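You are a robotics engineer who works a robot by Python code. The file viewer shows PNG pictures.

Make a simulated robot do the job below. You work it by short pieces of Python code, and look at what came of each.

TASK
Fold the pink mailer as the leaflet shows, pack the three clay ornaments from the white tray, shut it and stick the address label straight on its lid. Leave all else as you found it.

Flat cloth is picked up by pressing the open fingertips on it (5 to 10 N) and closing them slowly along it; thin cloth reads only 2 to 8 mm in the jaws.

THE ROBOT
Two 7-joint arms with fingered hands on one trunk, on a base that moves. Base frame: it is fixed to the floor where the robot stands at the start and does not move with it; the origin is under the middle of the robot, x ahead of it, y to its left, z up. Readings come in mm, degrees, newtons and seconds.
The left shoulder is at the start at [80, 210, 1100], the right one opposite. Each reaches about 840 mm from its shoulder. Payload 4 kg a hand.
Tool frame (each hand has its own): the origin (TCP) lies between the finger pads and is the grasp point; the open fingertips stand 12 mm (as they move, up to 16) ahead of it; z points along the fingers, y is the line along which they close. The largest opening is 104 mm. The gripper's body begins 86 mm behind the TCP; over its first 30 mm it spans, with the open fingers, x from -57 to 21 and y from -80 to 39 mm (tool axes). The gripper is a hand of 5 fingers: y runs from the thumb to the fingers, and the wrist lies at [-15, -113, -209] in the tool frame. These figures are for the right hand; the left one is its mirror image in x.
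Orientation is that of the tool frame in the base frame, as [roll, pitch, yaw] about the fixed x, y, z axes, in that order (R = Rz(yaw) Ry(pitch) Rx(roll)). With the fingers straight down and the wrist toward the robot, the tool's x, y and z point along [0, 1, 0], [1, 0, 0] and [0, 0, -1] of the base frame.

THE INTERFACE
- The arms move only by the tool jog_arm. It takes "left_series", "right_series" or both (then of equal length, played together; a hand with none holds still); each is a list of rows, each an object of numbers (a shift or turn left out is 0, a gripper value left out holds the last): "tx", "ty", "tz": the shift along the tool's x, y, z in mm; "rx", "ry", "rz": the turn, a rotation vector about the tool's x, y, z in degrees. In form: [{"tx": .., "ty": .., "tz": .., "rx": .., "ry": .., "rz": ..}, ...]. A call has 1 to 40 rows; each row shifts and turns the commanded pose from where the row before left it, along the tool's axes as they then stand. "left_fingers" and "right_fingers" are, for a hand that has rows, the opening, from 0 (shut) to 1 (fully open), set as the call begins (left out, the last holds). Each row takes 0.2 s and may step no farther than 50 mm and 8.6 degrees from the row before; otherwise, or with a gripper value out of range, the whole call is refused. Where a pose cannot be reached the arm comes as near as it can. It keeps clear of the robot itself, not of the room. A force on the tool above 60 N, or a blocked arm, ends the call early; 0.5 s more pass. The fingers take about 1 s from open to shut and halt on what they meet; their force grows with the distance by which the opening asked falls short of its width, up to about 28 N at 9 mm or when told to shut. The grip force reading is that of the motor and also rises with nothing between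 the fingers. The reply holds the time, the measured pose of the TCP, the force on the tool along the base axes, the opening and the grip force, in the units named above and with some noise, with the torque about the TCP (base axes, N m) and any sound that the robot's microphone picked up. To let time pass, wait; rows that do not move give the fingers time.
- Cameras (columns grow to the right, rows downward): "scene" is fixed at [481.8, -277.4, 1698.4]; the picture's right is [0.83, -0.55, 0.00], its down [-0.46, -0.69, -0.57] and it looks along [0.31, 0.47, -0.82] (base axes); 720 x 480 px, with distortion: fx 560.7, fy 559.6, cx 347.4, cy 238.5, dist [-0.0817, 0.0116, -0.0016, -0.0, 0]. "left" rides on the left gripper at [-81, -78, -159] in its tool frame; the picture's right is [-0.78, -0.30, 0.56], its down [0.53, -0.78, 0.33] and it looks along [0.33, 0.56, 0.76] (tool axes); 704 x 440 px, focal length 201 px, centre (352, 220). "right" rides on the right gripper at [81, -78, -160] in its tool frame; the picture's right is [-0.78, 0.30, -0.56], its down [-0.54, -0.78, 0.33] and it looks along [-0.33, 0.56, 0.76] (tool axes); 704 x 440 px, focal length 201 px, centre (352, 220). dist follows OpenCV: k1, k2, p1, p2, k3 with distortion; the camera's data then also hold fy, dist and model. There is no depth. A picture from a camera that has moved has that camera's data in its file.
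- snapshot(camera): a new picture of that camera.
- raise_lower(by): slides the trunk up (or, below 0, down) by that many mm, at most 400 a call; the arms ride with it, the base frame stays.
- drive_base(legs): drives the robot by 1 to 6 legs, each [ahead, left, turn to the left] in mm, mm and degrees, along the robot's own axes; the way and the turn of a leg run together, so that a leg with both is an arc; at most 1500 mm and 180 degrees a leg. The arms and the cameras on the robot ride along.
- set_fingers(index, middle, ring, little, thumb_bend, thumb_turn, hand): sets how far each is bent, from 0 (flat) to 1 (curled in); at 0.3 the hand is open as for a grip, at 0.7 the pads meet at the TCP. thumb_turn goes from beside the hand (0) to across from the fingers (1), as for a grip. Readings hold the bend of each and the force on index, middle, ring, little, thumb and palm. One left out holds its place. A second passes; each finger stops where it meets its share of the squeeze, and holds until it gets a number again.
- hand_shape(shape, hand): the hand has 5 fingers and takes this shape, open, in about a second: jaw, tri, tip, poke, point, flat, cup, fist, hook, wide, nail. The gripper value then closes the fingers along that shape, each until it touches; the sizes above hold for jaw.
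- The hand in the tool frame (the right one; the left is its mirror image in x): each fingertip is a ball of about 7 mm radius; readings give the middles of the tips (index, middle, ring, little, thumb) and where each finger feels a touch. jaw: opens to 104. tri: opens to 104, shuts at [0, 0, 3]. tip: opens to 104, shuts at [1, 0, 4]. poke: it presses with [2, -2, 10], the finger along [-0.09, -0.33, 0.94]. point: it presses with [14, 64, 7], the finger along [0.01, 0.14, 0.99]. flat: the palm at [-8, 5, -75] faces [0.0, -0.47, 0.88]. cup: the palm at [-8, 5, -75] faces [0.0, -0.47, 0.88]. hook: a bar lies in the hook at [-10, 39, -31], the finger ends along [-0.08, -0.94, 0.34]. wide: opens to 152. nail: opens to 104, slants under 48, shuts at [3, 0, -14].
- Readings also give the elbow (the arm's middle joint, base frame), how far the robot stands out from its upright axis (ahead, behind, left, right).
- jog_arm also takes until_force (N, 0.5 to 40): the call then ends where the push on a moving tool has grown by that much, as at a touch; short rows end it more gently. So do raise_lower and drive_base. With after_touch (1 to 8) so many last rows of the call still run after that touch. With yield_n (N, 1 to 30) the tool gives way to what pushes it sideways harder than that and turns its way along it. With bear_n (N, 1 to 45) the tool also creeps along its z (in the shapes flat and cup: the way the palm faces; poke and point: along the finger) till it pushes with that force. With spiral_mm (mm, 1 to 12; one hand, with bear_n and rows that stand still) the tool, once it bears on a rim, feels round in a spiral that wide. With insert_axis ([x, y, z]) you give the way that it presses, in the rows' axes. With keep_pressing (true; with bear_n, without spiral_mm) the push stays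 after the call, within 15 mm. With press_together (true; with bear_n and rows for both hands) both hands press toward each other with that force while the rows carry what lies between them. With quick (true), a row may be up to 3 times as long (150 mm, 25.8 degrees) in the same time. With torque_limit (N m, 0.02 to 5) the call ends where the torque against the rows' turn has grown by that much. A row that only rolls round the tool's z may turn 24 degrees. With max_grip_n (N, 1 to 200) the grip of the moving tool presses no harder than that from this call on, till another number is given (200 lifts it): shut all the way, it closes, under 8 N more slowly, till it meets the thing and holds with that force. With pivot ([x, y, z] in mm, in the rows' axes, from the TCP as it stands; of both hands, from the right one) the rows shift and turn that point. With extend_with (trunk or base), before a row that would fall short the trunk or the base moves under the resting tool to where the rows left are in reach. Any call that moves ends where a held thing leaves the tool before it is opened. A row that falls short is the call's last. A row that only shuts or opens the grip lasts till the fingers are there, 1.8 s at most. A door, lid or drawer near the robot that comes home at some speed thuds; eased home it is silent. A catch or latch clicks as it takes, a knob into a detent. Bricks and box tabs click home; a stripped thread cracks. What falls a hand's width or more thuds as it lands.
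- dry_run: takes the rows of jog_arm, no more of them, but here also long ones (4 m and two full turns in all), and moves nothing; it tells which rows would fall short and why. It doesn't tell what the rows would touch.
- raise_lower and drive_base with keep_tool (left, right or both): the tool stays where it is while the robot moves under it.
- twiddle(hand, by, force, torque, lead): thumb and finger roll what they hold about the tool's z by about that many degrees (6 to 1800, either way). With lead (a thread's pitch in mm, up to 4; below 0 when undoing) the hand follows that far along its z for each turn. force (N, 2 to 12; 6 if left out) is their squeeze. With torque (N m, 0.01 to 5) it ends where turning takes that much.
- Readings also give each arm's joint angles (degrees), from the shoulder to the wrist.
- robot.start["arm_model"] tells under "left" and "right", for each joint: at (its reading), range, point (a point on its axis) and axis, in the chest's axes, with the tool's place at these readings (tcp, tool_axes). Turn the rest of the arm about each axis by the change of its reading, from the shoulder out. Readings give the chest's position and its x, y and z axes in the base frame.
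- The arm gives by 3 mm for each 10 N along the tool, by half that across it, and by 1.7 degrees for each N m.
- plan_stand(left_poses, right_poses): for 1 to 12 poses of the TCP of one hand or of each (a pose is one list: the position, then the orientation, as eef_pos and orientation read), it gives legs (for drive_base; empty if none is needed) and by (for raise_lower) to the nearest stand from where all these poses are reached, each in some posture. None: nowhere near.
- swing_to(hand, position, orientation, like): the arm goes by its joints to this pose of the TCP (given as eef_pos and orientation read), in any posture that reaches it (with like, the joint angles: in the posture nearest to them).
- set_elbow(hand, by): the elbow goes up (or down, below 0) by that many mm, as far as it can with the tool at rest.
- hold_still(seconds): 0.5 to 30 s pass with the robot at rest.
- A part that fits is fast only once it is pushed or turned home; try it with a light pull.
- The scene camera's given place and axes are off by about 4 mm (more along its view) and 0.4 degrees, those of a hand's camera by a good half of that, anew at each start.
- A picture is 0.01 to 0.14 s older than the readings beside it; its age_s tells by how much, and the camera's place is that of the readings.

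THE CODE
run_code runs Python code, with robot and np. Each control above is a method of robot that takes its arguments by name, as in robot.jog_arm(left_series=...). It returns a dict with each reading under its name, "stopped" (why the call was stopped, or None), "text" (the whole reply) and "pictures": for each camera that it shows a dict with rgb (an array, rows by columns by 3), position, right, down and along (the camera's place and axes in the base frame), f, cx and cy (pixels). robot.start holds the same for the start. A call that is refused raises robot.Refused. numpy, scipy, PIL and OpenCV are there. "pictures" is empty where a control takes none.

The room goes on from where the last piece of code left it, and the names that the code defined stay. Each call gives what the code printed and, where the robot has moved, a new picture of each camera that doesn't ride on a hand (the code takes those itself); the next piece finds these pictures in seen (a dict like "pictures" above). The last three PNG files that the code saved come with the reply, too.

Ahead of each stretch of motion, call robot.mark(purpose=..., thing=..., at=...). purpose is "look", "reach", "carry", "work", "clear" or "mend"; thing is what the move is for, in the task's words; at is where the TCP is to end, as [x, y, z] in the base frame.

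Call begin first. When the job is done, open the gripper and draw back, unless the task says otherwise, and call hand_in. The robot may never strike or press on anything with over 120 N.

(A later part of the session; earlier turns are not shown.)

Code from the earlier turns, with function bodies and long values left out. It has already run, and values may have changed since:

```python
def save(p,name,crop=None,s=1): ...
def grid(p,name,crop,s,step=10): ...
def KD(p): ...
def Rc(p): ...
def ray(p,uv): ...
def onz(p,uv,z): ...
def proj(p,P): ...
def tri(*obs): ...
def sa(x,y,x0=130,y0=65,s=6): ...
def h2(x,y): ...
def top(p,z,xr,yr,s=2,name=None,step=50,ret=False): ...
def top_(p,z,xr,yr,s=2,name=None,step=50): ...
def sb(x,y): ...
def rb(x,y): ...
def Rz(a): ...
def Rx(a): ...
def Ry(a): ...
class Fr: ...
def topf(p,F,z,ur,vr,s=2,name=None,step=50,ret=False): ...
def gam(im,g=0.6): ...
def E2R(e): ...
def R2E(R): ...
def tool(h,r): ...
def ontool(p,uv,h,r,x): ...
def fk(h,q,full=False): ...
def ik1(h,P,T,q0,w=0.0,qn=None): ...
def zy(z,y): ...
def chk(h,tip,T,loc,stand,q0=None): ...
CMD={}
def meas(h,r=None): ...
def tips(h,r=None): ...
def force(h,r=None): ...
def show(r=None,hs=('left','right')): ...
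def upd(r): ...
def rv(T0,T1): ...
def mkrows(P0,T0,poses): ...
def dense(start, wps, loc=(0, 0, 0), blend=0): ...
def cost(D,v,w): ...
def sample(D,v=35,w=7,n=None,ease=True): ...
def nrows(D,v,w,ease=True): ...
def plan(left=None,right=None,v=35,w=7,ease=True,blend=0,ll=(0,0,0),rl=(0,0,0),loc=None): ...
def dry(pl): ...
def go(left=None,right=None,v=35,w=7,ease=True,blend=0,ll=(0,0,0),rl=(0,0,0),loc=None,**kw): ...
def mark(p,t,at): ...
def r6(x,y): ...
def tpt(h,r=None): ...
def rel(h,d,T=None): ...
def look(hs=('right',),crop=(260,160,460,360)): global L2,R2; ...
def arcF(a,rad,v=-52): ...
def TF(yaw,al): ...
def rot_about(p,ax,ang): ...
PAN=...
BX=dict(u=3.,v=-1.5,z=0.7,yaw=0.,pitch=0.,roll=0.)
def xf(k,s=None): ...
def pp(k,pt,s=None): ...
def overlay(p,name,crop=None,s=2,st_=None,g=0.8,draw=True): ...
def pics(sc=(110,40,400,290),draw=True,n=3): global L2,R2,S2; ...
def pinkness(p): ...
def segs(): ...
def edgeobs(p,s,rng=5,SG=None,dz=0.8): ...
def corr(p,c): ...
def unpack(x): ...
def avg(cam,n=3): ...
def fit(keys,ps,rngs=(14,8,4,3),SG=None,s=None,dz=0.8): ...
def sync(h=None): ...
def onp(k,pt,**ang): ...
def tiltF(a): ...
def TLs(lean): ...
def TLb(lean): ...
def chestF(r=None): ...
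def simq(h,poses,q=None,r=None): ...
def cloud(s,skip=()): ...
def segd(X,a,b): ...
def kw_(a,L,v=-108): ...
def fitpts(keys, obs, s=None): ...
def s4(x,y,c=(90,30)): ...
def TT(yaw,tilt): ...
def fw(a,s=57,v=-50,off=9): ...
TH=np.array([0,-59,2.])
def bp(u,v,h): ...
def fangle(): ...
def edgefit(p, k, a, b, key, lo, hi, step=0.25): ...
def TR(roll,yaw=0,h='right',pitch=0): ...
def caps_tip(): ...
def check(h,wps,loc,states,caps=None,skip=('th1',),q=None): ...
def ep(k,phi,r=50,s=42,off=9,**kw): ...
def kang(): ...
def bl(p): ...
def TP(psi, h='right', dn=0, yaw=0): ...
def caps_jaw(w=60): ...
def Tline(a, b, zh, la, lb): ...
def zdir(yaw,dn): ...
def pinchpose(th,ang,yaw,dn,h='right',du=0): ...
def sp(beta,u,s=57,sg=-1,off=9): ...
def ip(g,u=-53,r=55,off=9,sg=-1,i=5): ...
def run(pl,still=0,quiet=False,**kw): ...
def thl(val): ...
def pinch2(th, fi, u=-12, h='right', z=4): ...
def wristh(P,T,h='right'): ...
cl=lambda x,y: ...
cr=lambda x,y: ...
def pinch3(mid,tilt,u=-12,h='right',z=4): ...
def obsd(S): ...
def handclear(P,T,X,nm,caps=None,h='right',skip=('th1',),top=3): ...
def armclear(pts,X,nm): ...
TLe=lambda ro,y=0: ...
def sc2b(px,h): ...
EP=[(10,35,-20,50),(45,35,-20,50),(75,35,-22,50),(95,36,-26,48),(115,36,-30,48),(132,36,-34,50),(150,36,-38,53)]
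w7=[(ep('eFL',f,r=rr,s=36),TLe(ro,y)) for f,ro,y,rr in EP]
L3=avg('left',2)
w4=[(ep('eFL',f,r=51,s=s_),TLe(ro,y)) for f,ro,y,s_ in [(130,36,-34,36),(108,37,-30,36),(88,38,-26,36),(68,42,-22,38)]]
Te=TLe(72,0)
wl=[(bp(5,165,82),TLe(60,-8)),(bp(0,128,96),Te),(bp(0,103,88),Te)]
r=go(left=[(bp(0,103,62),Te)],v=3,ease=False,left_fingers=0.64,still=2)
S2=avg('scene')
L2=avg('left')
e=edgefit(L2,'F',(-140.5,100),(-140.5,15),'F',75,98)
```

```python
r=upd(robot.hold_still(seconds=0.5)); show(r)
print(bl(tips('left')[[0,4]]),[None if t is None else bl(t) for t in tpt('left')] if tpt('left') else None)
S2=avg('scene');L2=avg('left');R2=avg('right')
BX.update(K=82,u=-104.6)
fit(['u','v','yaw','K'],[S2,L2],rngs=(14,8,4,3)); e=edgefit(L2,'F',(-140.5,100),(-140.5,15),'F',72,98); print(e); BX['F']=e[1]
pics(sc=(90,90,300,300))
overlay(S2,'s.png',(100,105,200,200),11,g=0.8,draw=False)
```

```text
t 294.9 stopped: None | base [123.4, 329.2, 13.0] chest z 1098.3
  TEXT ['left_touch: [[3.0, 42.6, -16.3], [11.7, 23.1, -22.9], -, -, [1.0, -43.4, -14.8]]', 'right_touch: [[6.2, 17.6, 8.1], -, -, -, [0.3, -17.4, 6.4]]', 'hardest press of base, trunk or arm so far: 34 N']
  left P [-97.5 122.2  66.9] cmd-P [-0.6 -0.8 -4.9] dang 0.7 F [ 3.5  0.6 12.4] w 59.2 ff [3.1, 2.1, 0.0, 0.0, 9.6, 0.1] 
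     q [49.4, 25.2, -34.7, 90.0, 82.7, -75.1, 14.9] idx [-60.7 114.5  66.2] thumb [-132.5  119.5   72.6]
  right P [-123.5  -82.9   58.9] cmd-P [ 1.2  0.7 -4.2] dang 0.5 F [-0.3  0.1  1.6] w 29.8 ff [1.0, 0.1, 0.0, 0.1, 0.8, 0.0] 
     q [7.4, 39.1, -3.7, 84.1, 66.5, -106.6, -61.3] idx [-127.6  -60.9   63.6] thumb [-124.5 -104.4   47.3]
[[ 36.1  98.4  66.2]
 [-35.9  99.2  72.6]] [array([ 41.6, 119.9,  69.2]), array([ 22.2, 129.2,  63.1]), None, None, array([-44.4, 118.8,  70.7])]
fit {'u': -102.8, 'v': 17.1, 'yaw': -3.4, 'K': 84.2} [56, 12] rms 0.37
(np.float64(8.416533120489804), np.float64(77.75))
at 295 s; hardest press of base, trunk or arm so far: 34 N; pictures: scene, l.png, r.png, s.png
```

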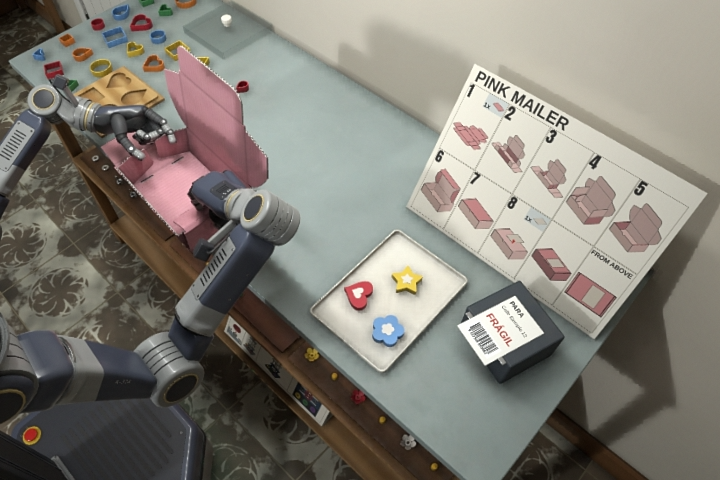

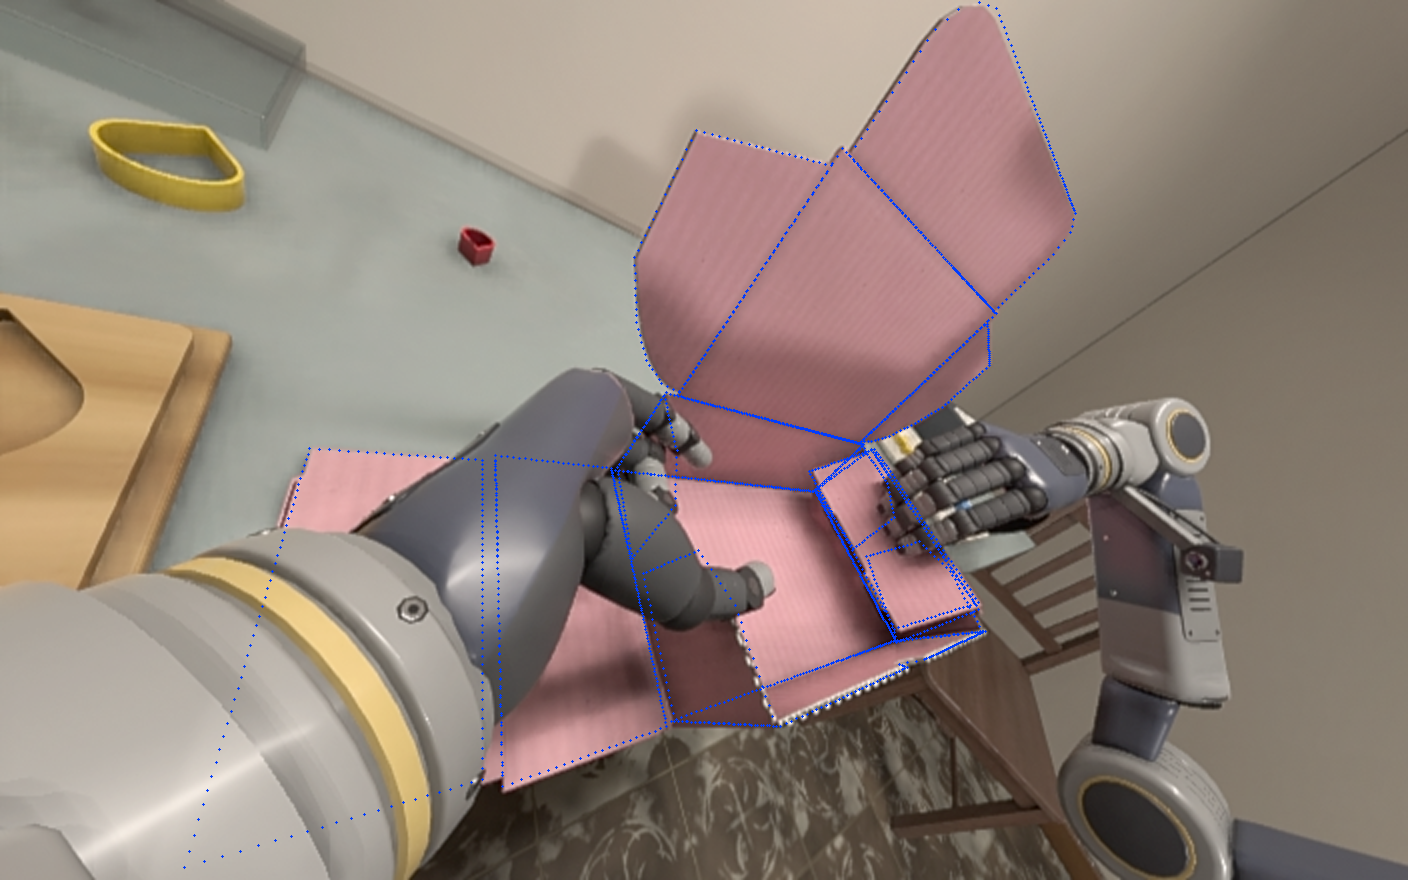

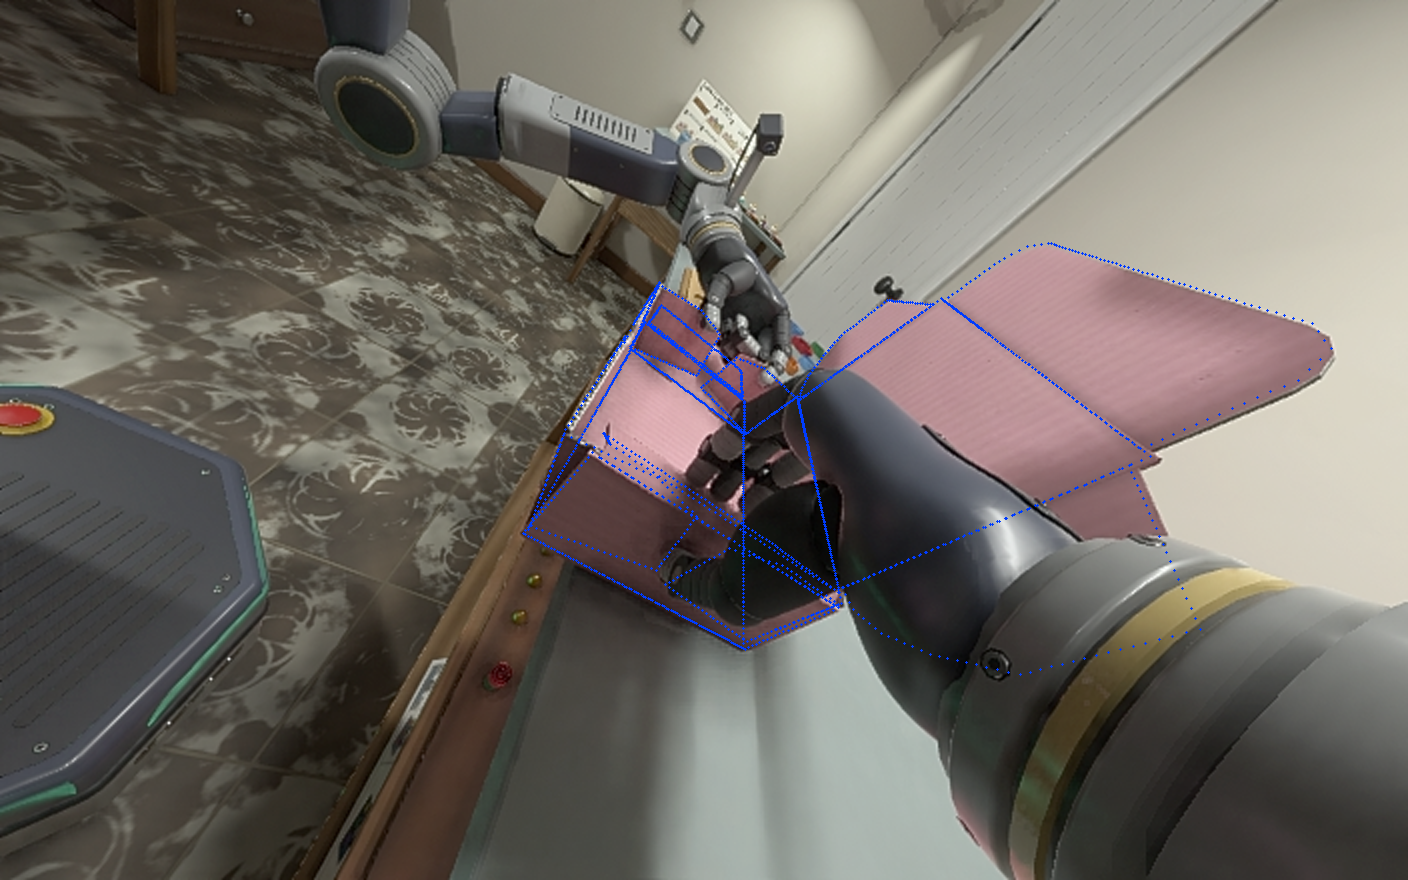

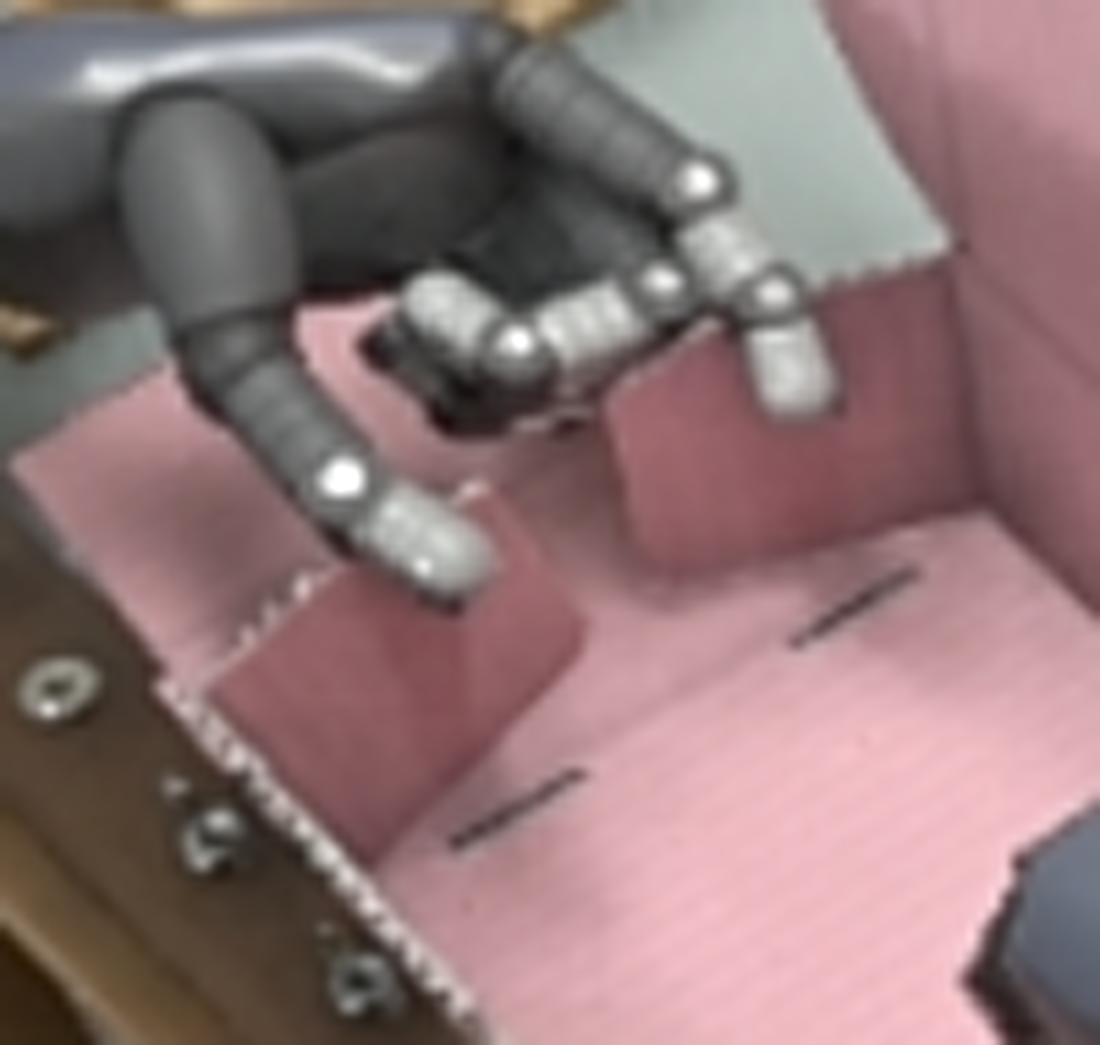

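```python
print(BX)
show()
pics(draw=True)
for k,v in PAN.items(): print(k,v)
```

```text
{'u': np.float64(-102.79843866748281), 'v': np.float64(17.121801741095613), 'z': 0.9, 'yaw': np.float64(-3.374078004311724), 'pitch': 0, 'roll': 0, 'F': np.float64(77.75), 'K': np.float64(84.17933105676387), 'lid': np.float64(-0.13216752878692056), 'tuck': 0.0, 'eFL': 83, 'eKL': 83, 'wL': 0.0, 'oL': 0.0, 'rL': 0.0, 'iL': 0.0, 'eFR': 92, 'eKR': 92, 'wR': np.float64(0.676564812389768), 'oR': 87.7, 'rR': 50, 'iR': 79}
t 294.9 stopped: None | base [123.4, 329.2, 13.0] chest z 1098.3
  TEXT ['left_touch: [[3.0, 42.6, -16.3], [11.7, 23.1, -22.9], -, -, [1.0, -43.4, -14.8]]', 'right_touch: [[6.2, 17.6, 8.1], -, -, -, [0.3, -17.4, 6.4]]', 'hardest press of base, trunk or arm so far: 34 N']
  left P [-97.5 122.2  66.9] cmd-P [-0.6 -0.8 -4.9] dang 0.7 F [ 3.5  0.6 12.4] w 59.2 ff [3.1, 2.1, 0.0, 0.0, 9.6, 0.1] 
     q [49.4, 25.2, -34.7, 90.0, 82.7, -75.1, 14.9] idx [-60.7 114.5  66.2] thumb [-132.5  119.5   72.6]
  right P [-123.5  -82.9   58.9] cmd-P [ 1.2  0.7 -4.2] dang 0.5 F [-0.3  0.1  1.6] w 29.8 ff [1.0, 0.1, 0.0, 0.1, 0.8, 0.0] 
     q [7.4, 39.1, -3.7, 84.1, 66.5, -106.6, -61.3] idx [-127.6  -60.9   63.6] thumb [-124.5 -104.4   47.3]
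floor (None, None, None, [(-71.5, -113), (-71.5, 113), (71.5, 113), (71.5, -113)])
F ('floor', (-71.5, 0, 0), (0, 1, 0), [(-71.5, -110), (-140.5, -110), (-140.5, -10), (-131, 0), (-140.5, 10), (-140.5, 110), (-71.5, 110)])
K ('floor', (71.5, 0, 0), (0, -1, 0), [(71.5, -110), (140.5, -110), (140.5, 110), (71.5, 110)])
lid ('K', (140.5, 0, 0), (0, -1, 0), [(140.5, -102), (280, -102), (280, 102), (140.5, 102)])
tuck ('lid', (280, 0, 0), (0, -1, 0), [(280, -97), (325, -97), (338, -91), (344, -78), (344, 78), (338, 91), (325, 97), (280, 97)])
eFL ('F', (0, 110, 0), (1, 0, 0), [(-74.5, 110), (-74.5, 177.5), (-122, 177.5), (-135, 152), (-138.5, 110)])
eKL ('K', (0, 110, 0), (1, 0, 0), [(74.5, 110), (74.5, 177.5), (122, 177.5), (135, 152), (138.5, 110)])
wL ('lid', (0, 102, 0), (1, 0, 0), [(143, 102), (146, 116), (157, 132), (175, 147), (202, 162), (252, 162), (273, 102)])
oL ('floor', (0, 113, 0), (1, 0, 0), [(-73, 113), (-73, 183), (73, 183), (73, 113)])
rL ('oL', (0, 183, 0), (1, 0, 0), [(-69, 183), (-69, 189.5), (69, 189.5), (69, 183)])
iL ('rL', (0, 189.5, 0), (1, 0, 0), [(-69, 189.5), (-66, 256), (66, 256), (69, 189.5)])
eFR ('F', (0, -110, 0), (-1, 0, 0), [(-74.5, -110), (-74.5, -177.5), (-122, -177.5), (-135, -152), (-138.5, -110)])
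eKR ('K', (0, -110, 0), (-1, 0, 0), [(74.5, -110), (74.5, -177.5), (122, -177.5), (135, -152), (138.5, -110)])
wR ('lid', (0, -102, 0), (-1, 0, 0), [(143, -102), (146, -116), (157, -132), (175, -147), (202, -162), (252, -162), (273, -102)])
oR ('floor', (0, -113, 0), (-1, 0, 0), [(-73, -113), (-73, -183), (73, -183), (73, -113)])
rR ('oR', (0, -183, 0), (-1, 0, 0), [(-69, -183), (-69, -189.5), (69, -189.5), (69, -183)])
iR ('rR', (0, -189.5, 0), (-1, 0, 0), [(-69, -189.5), (-66, -256), (66, -256), (69, -189.5)])
at 295 s; hardest press of base, trunk or arm so far: 34 N; pictures: s.png, l.png, r.png
```

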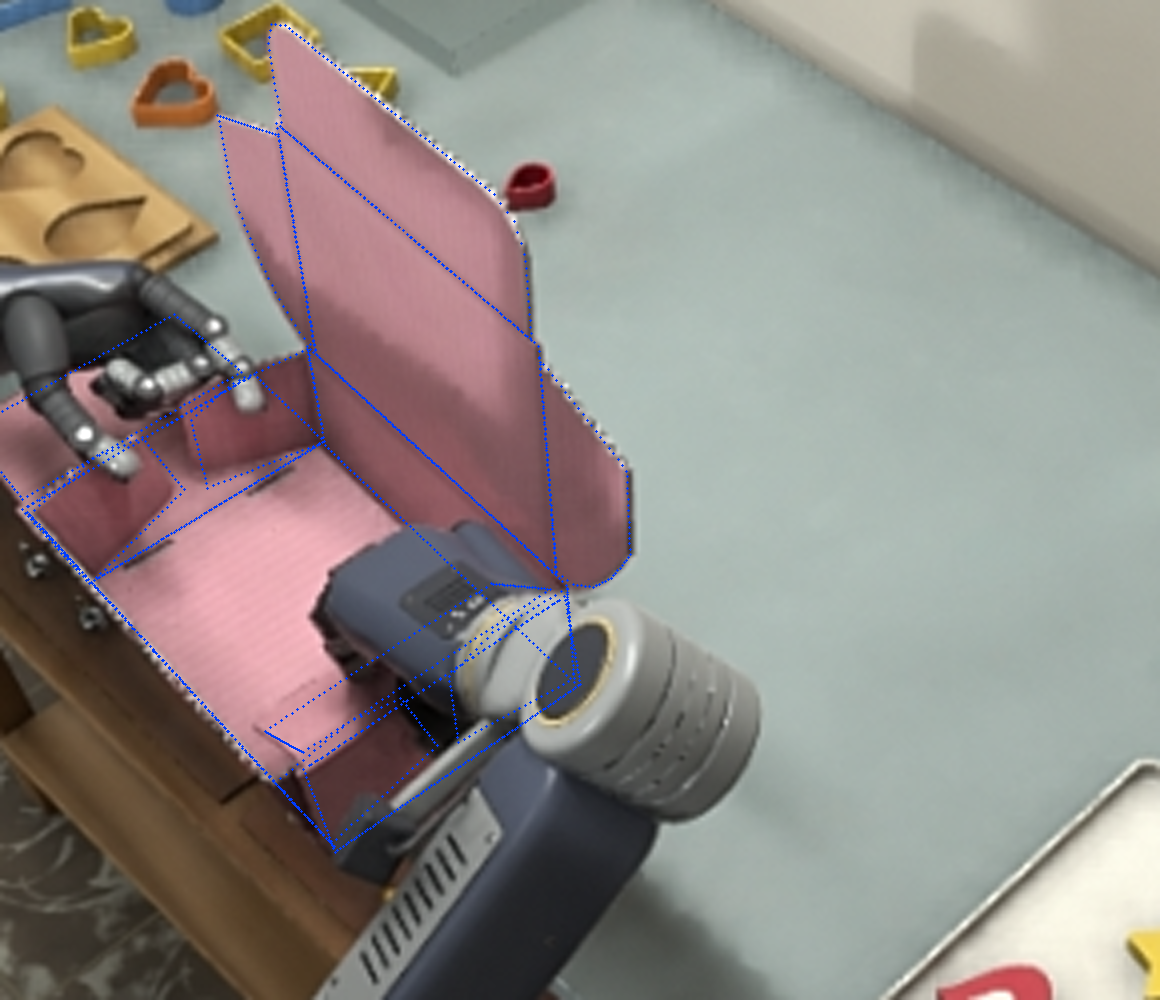

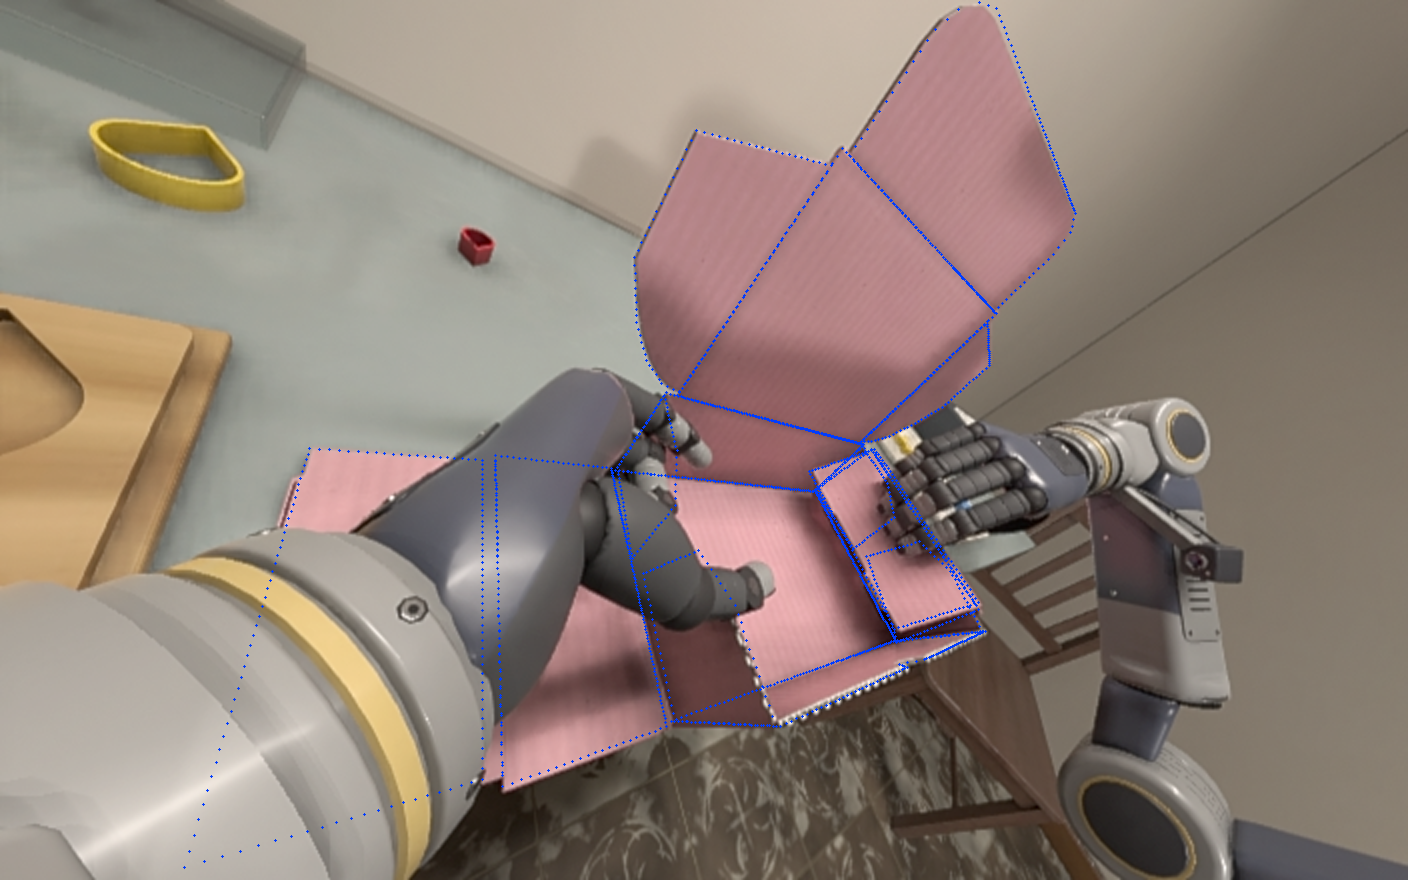

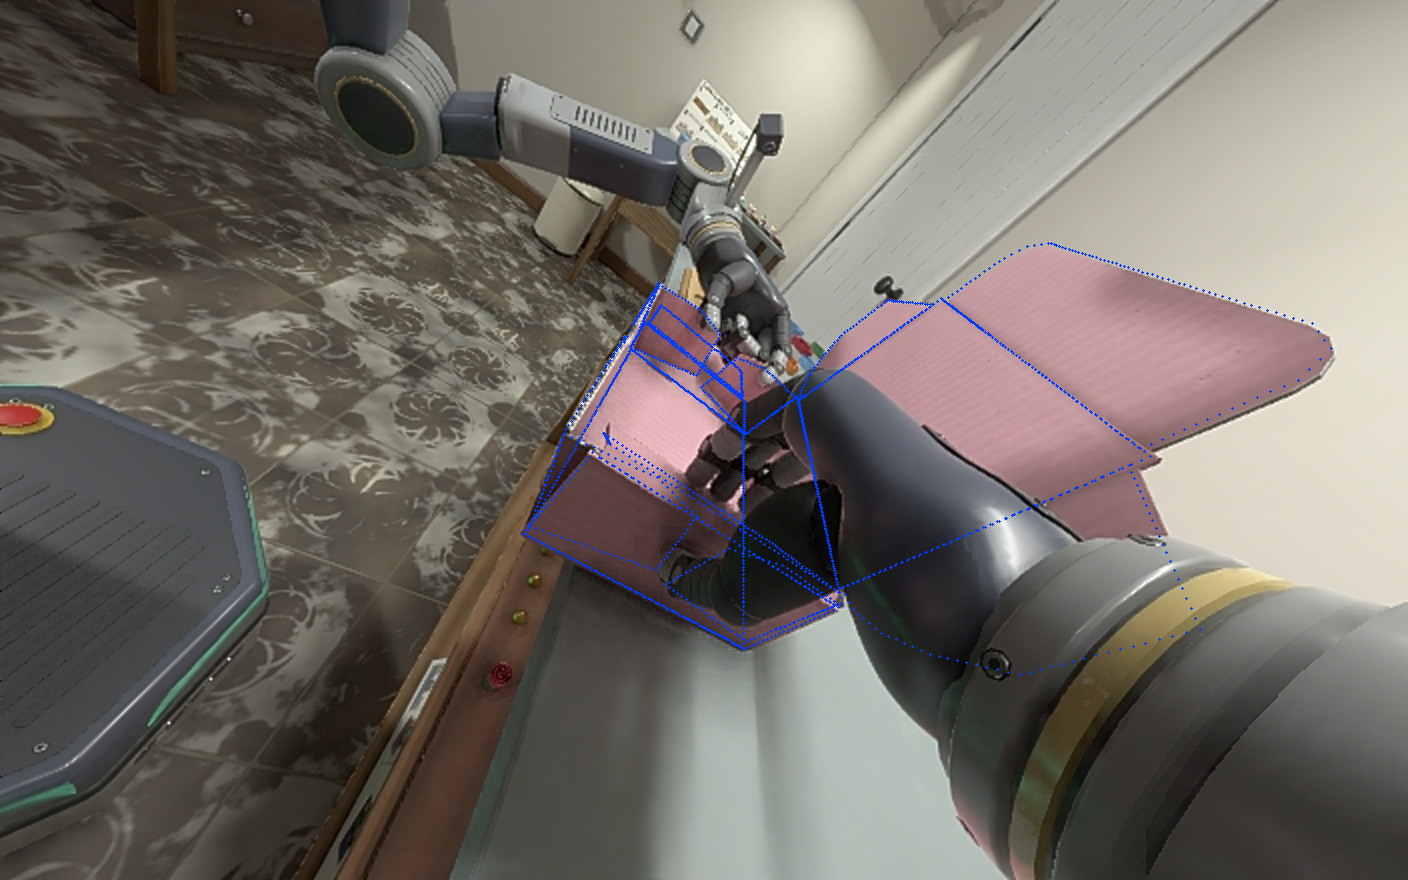

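```python
mark('work','pink mailer: draw the front and back walls upright by their ears',bp(0,103,57))
P,T=CMD['left']
r=go(left=[(P+[0,0,-3],T)],v=15,quiet=True)
r=upd(robot.set_fingers(hand='left',thumb_bend=0.57))
show(r,['left']); print(r['left_bend'],r['left_fingertips'])
S2=avg('scene',3)
print('F',edgefit(S2,'F',(-140.5,20,0),(-140.5,100,0),'F',70,95),'K',edgefit(S2,'tuck',(344,-60,0),(344,60,0),'K',75,95))
```

```text
t 296.6 stopped: None | base [123.4, 329.1, 13.0] chest z 1096.3
  TEXT ['left_touch: [[1.3, 43.9, -15.1], [12.3, 21.2, -23.2], -, -, [0.7, -38.1, -13.6]]', 'right_touch: [[5.8, 16.5, 8.0], -, -, -, [0.3, -17.9, 6.0]]', 'hardest press of base, trunk or arm so far: 34 N']
  left P [-97.  121.8  64.2] cmd-P [-1.1 -0.4 -5.2] dang 0.9 F [-0.7  1.3 13.7] w 51.1 ff [5.4, 3.2, 0.0, 0.0, 7.3, 0.1] 
     q [49.5, 24.7, -34.7, 89.9, 82.8, -75.0, 13.8] idx [-58.4 114.3  64.7] thumb [-124.2  117.6   70.8]
[0.45, 0.94, 0.96, 0.97, 0.56, 0.96] [[-1.7, 39.0, 4.6], [9.1, -2.7, -48.3], [23.7, -5.7, -56.6], [35.8, -8.2, -63.3], [-8.4, -26.8, 3.6]]
F (np.float64(7.420771337520029), np.float64(70.0)) K (np.float64(-11.506165038113325), np.float64(78.75))
at 297 s; hardest press of base, trunk or arm so far: 34 N; pictures: scene
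```

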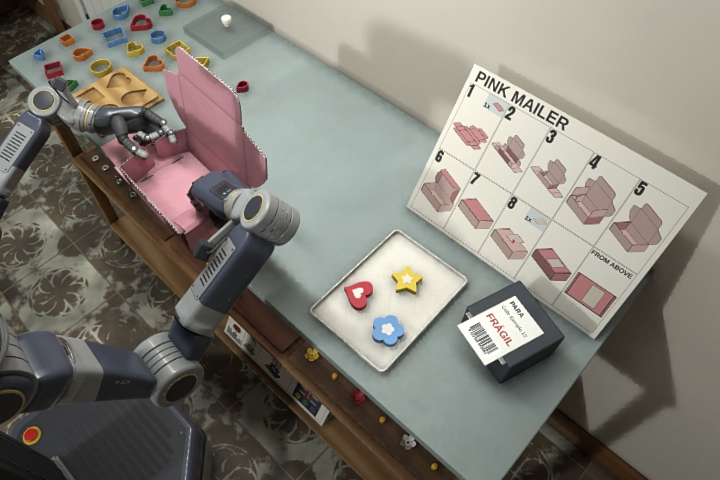

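```python
L2=avg('left',3); R2=avg('right',3)
print('F',edgefit(L2,'F',(-140.5,20,0),(-140.5,100,0),'F',70,95),edgefit(R2,'F',(-140.5,-100,0),(-140.5,-20,0),'F',70,95))
fit(['K'],[S2,L2,R2],(8,4,3))
overlay(S2,'s.png',(100,40,300,260),5,g=1); overlay(L2,'l.png',(280,150,560,400),4); overlay(R2,'r.png',(230,110,480,350),4)
```

```text
F (np.float64(7.8310327954003744), np.float64(82.0)) (np.float64(2.2048535497068875), np.float64(82.0))
fit {'K': 84.9} [54, 12, 28] rms 0.62
at 297 s; hardest press of base, trunk or arm so far: 34 N; pictures: s.png, l.png, r.png
```

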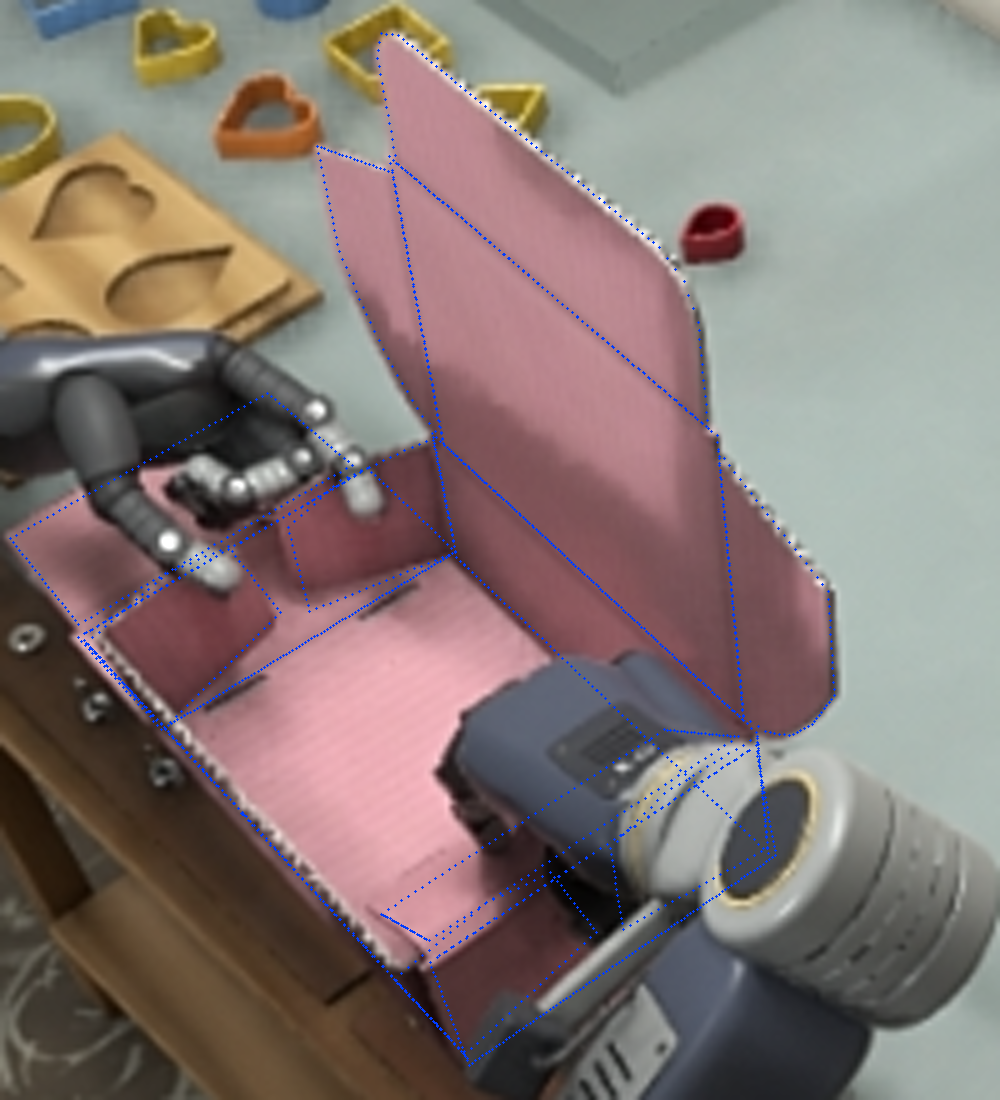

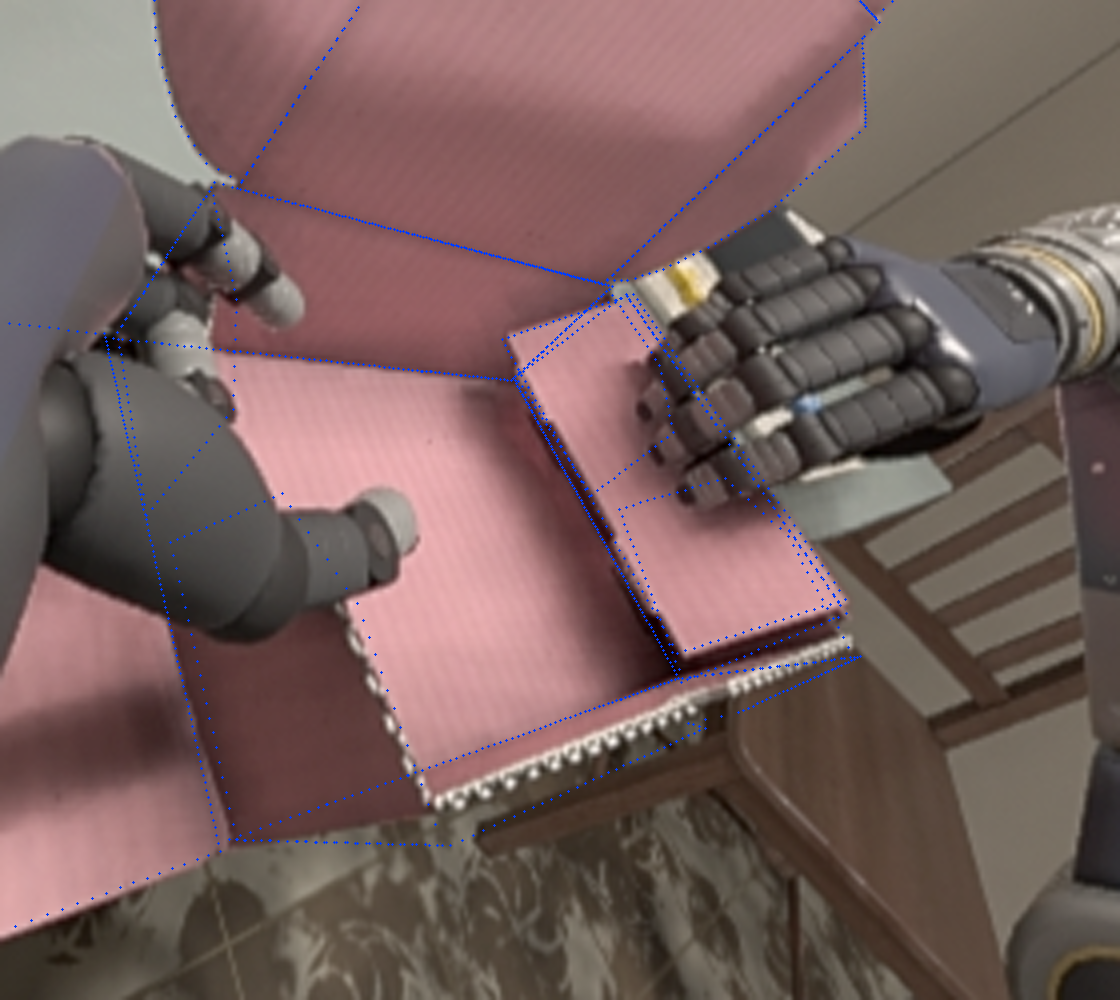

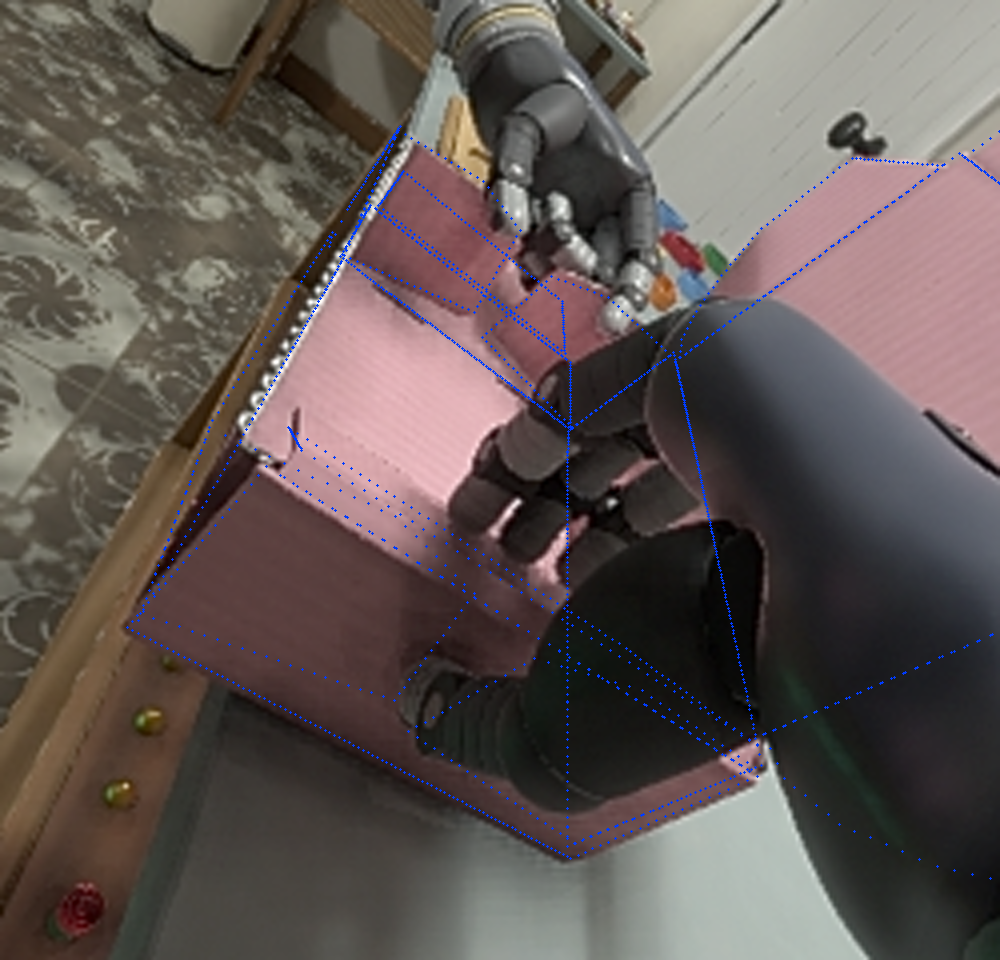

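```python
BX['F']=82
P,T=CMD['left']
r=go(left=[(P+[0,0,-4],T@Rz(3))],v=15,quiet=True)
r=upd(robot.set_fingers(hand='left',thumb_bend=0.645,index=0.51))
show(r,['left']); print(r['left_bend'],r['left_fingertips'])
def walls():
    global S2,L2,R2
    S2=avg('scene',3); L2=avg('left',3); R2=avg('right',3)
    a=edgefit(L2,'F',(-140.5,20,0),(-140.5,100,0),'F',70,98); b=edgefit(R2,'F',(-140.5,-100,0),(-140.5,-20,0),'F',70,98); print('F',a,b)
    BX['F']=(a[1]+b[1])/2
    fit(['K'],[S2,L2,R2],(14,8,4,3))
walls()
overlay(S2,'s.png',(100,40,300,260),5,g=1); overlay(L2,'l.png',(280,150,560,400),4); overlay(R2,'r.png',(230,110,480,350),4)
```

```text
t 297.9 stopped: None | base [123.4, 329.2, 13.0] chest z 1095.6
  TEXT ['left_touch: [-, -, -, -, [-1.3, -29.9, -13.1]]', 'right_touch: [[6.6, 16.8, 8.5], -, -, -, [0.4, -17.5, 5.7]]', 'hardest press of base, trunk or arm so far: 34 N']
  left P [-96.  122.5  57.3] cmd-P [-2.1 -1.1 -2.3] dang 0.4 F [2.4 0.1 3.9] w 39.1 ff [0.0, 0.0, 0.1, 0.0, 6.0, 0.0] 
     q [49.3, 23.6, -34.2, 88.5, 84.3, -74.4, 9.3] idx [-61.5 112.4  69.2] thumb [-115.   116.7   63.9]
[0.47, 0.94, 0.96, 0.97, 0.66, 0.95] [[-12.0, 35.8, 3.9], [9.1, -3.4, -47.7], [23.7, -5.7, -56.6], [35.8, -8.2, -63.3], [-9.4, -18.1, 4.5]]
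F (np.float64(8.295388047470972), np.float64(82.25)) (np.float64(4.474402072327532), np.float64(71.25))
fit {'K': 83.0} [55, 6, 31] rms 1.31
at 298 s; hardest press of base, trunk or arm so far: 34 N; pictures: scene, s.png, l.png, r.png
```

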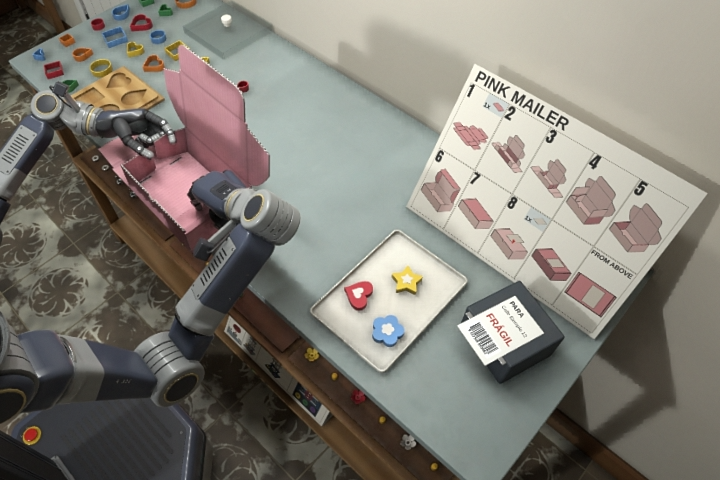

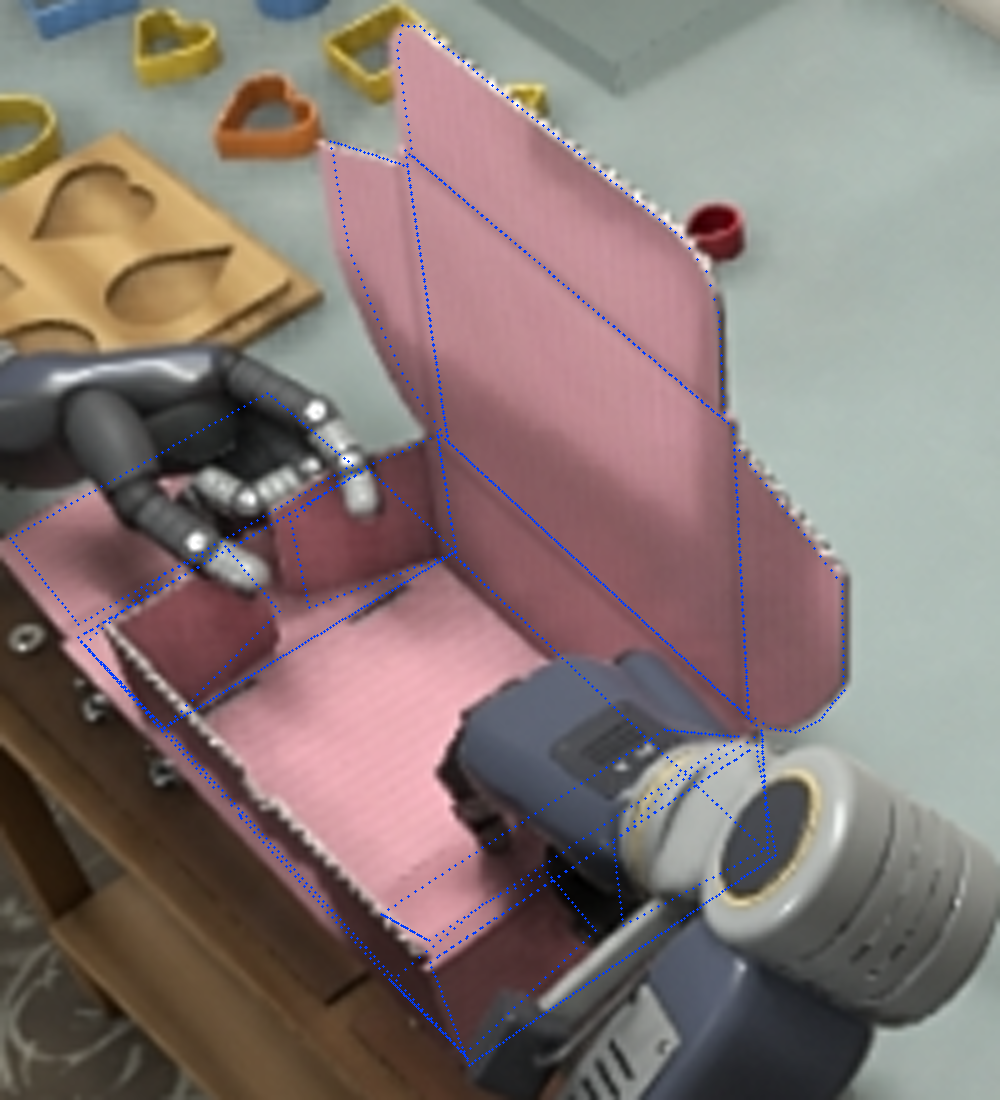

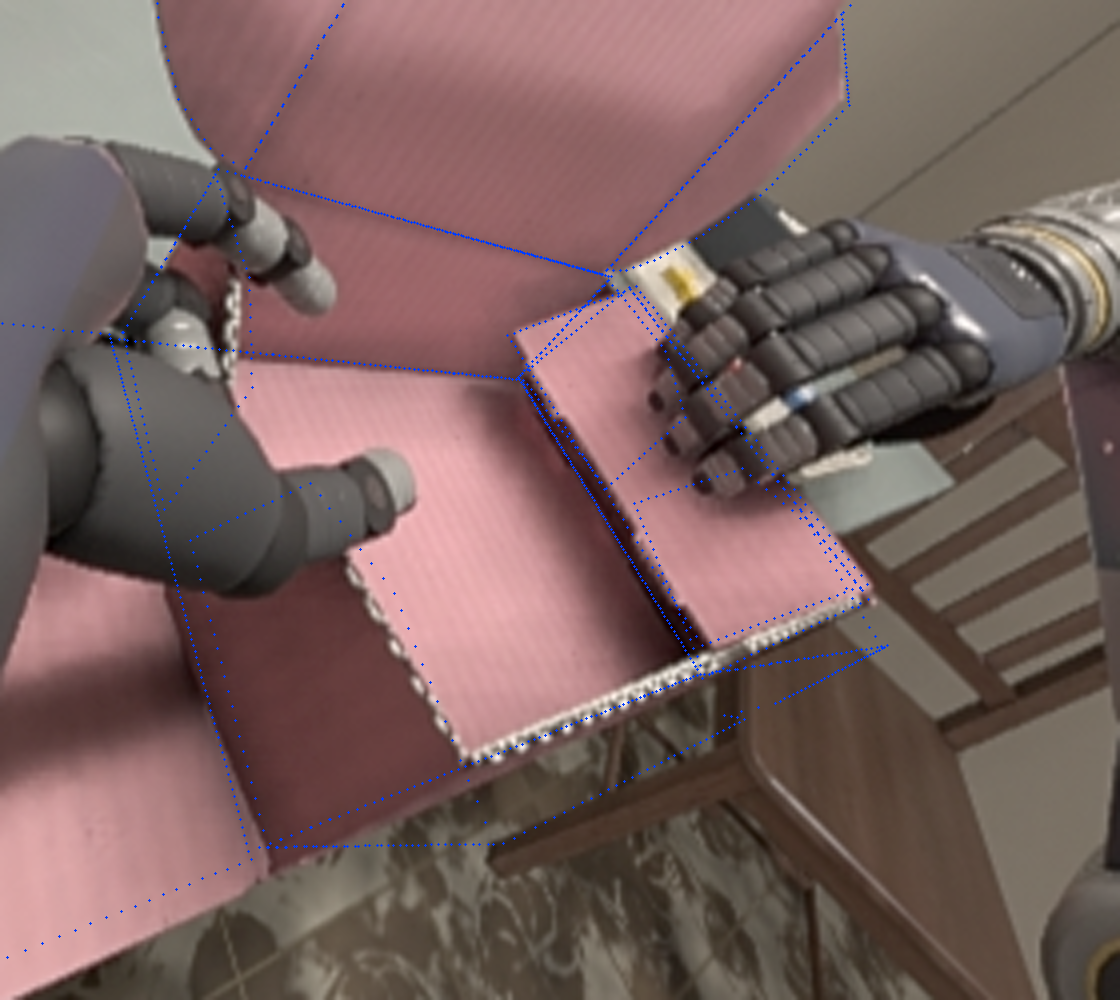

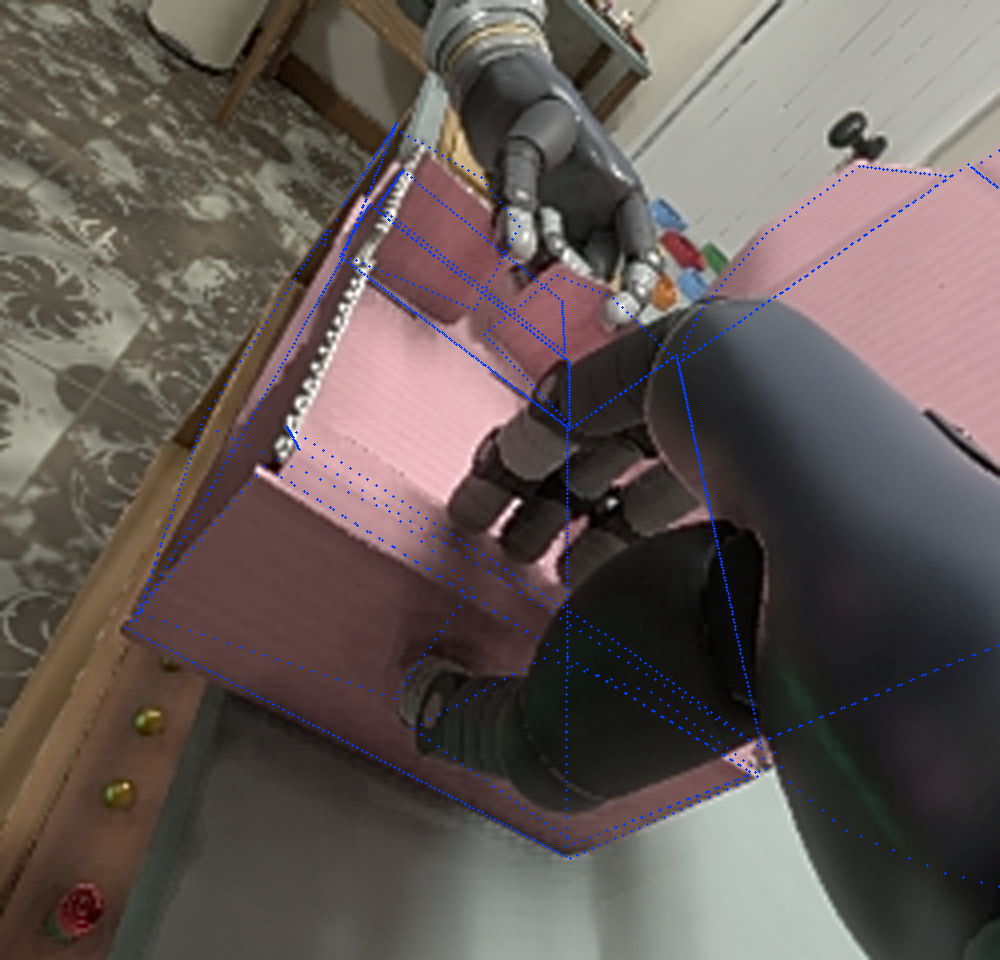

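```python
BX['F']=92; BX['K']=81; BX['yaw']=-2.6
fit(['u','v','yaw','K'],[S2,L2,R2],(8,4,3))
print('F',edgefit(L2,'F',(-140.5,20,0),(-140.5,100,0),'F',85,100),edgefit(R2,'F',(-140.5,-100,0),(-140.5,-20,0),'F',85,100))
overlay(S2,'s.png',(100,40,300,260),5,g=1); overlay(L2,'l.png',(280,150,560,400),4); overlay(R2,'r.png',(230,110,480,350),4)
P,T=meas('left'); print(bl(tips('left')).round(1)); print(bl(P+T@[-1.3,-29.9,-13.1]), bl(P+T@[12.3,21.2,-23.2]))
print(bl(tips('right')).round(1))
```

```text
fit {'u': -105.2, 'v': 18.2, 'yaw': -2.4, 'K': 82.3} [57, 11, 30] rms 0.67
F (np.float64(8.394190945723636), np.float64(85.0)) (np.float64(4.0512319031244965), np.float64(90.25))
[[ 39.9  95.9  69.2]
 [  2.9 152.8  63.5]
 [  1.6 165.9  52.4]
 [ -0.1 176.2  42.9]
 [-13.8  98.   63.9]]
[-24.8 117.7  61.2] [ 27.2 129.7  54. ]
[[ -20.4  -79.8   63.2]
 [  -3.3  -79.7   63.5]
 [  13.2  -81.    67.4]
 [  28.5  -88.8   77.4]
 [ -13.8 -123.    47.3]]
at 298 s; hardest press of base, trunk or arm so far: 34 N; pictures: s.png, l.png, r.png
```

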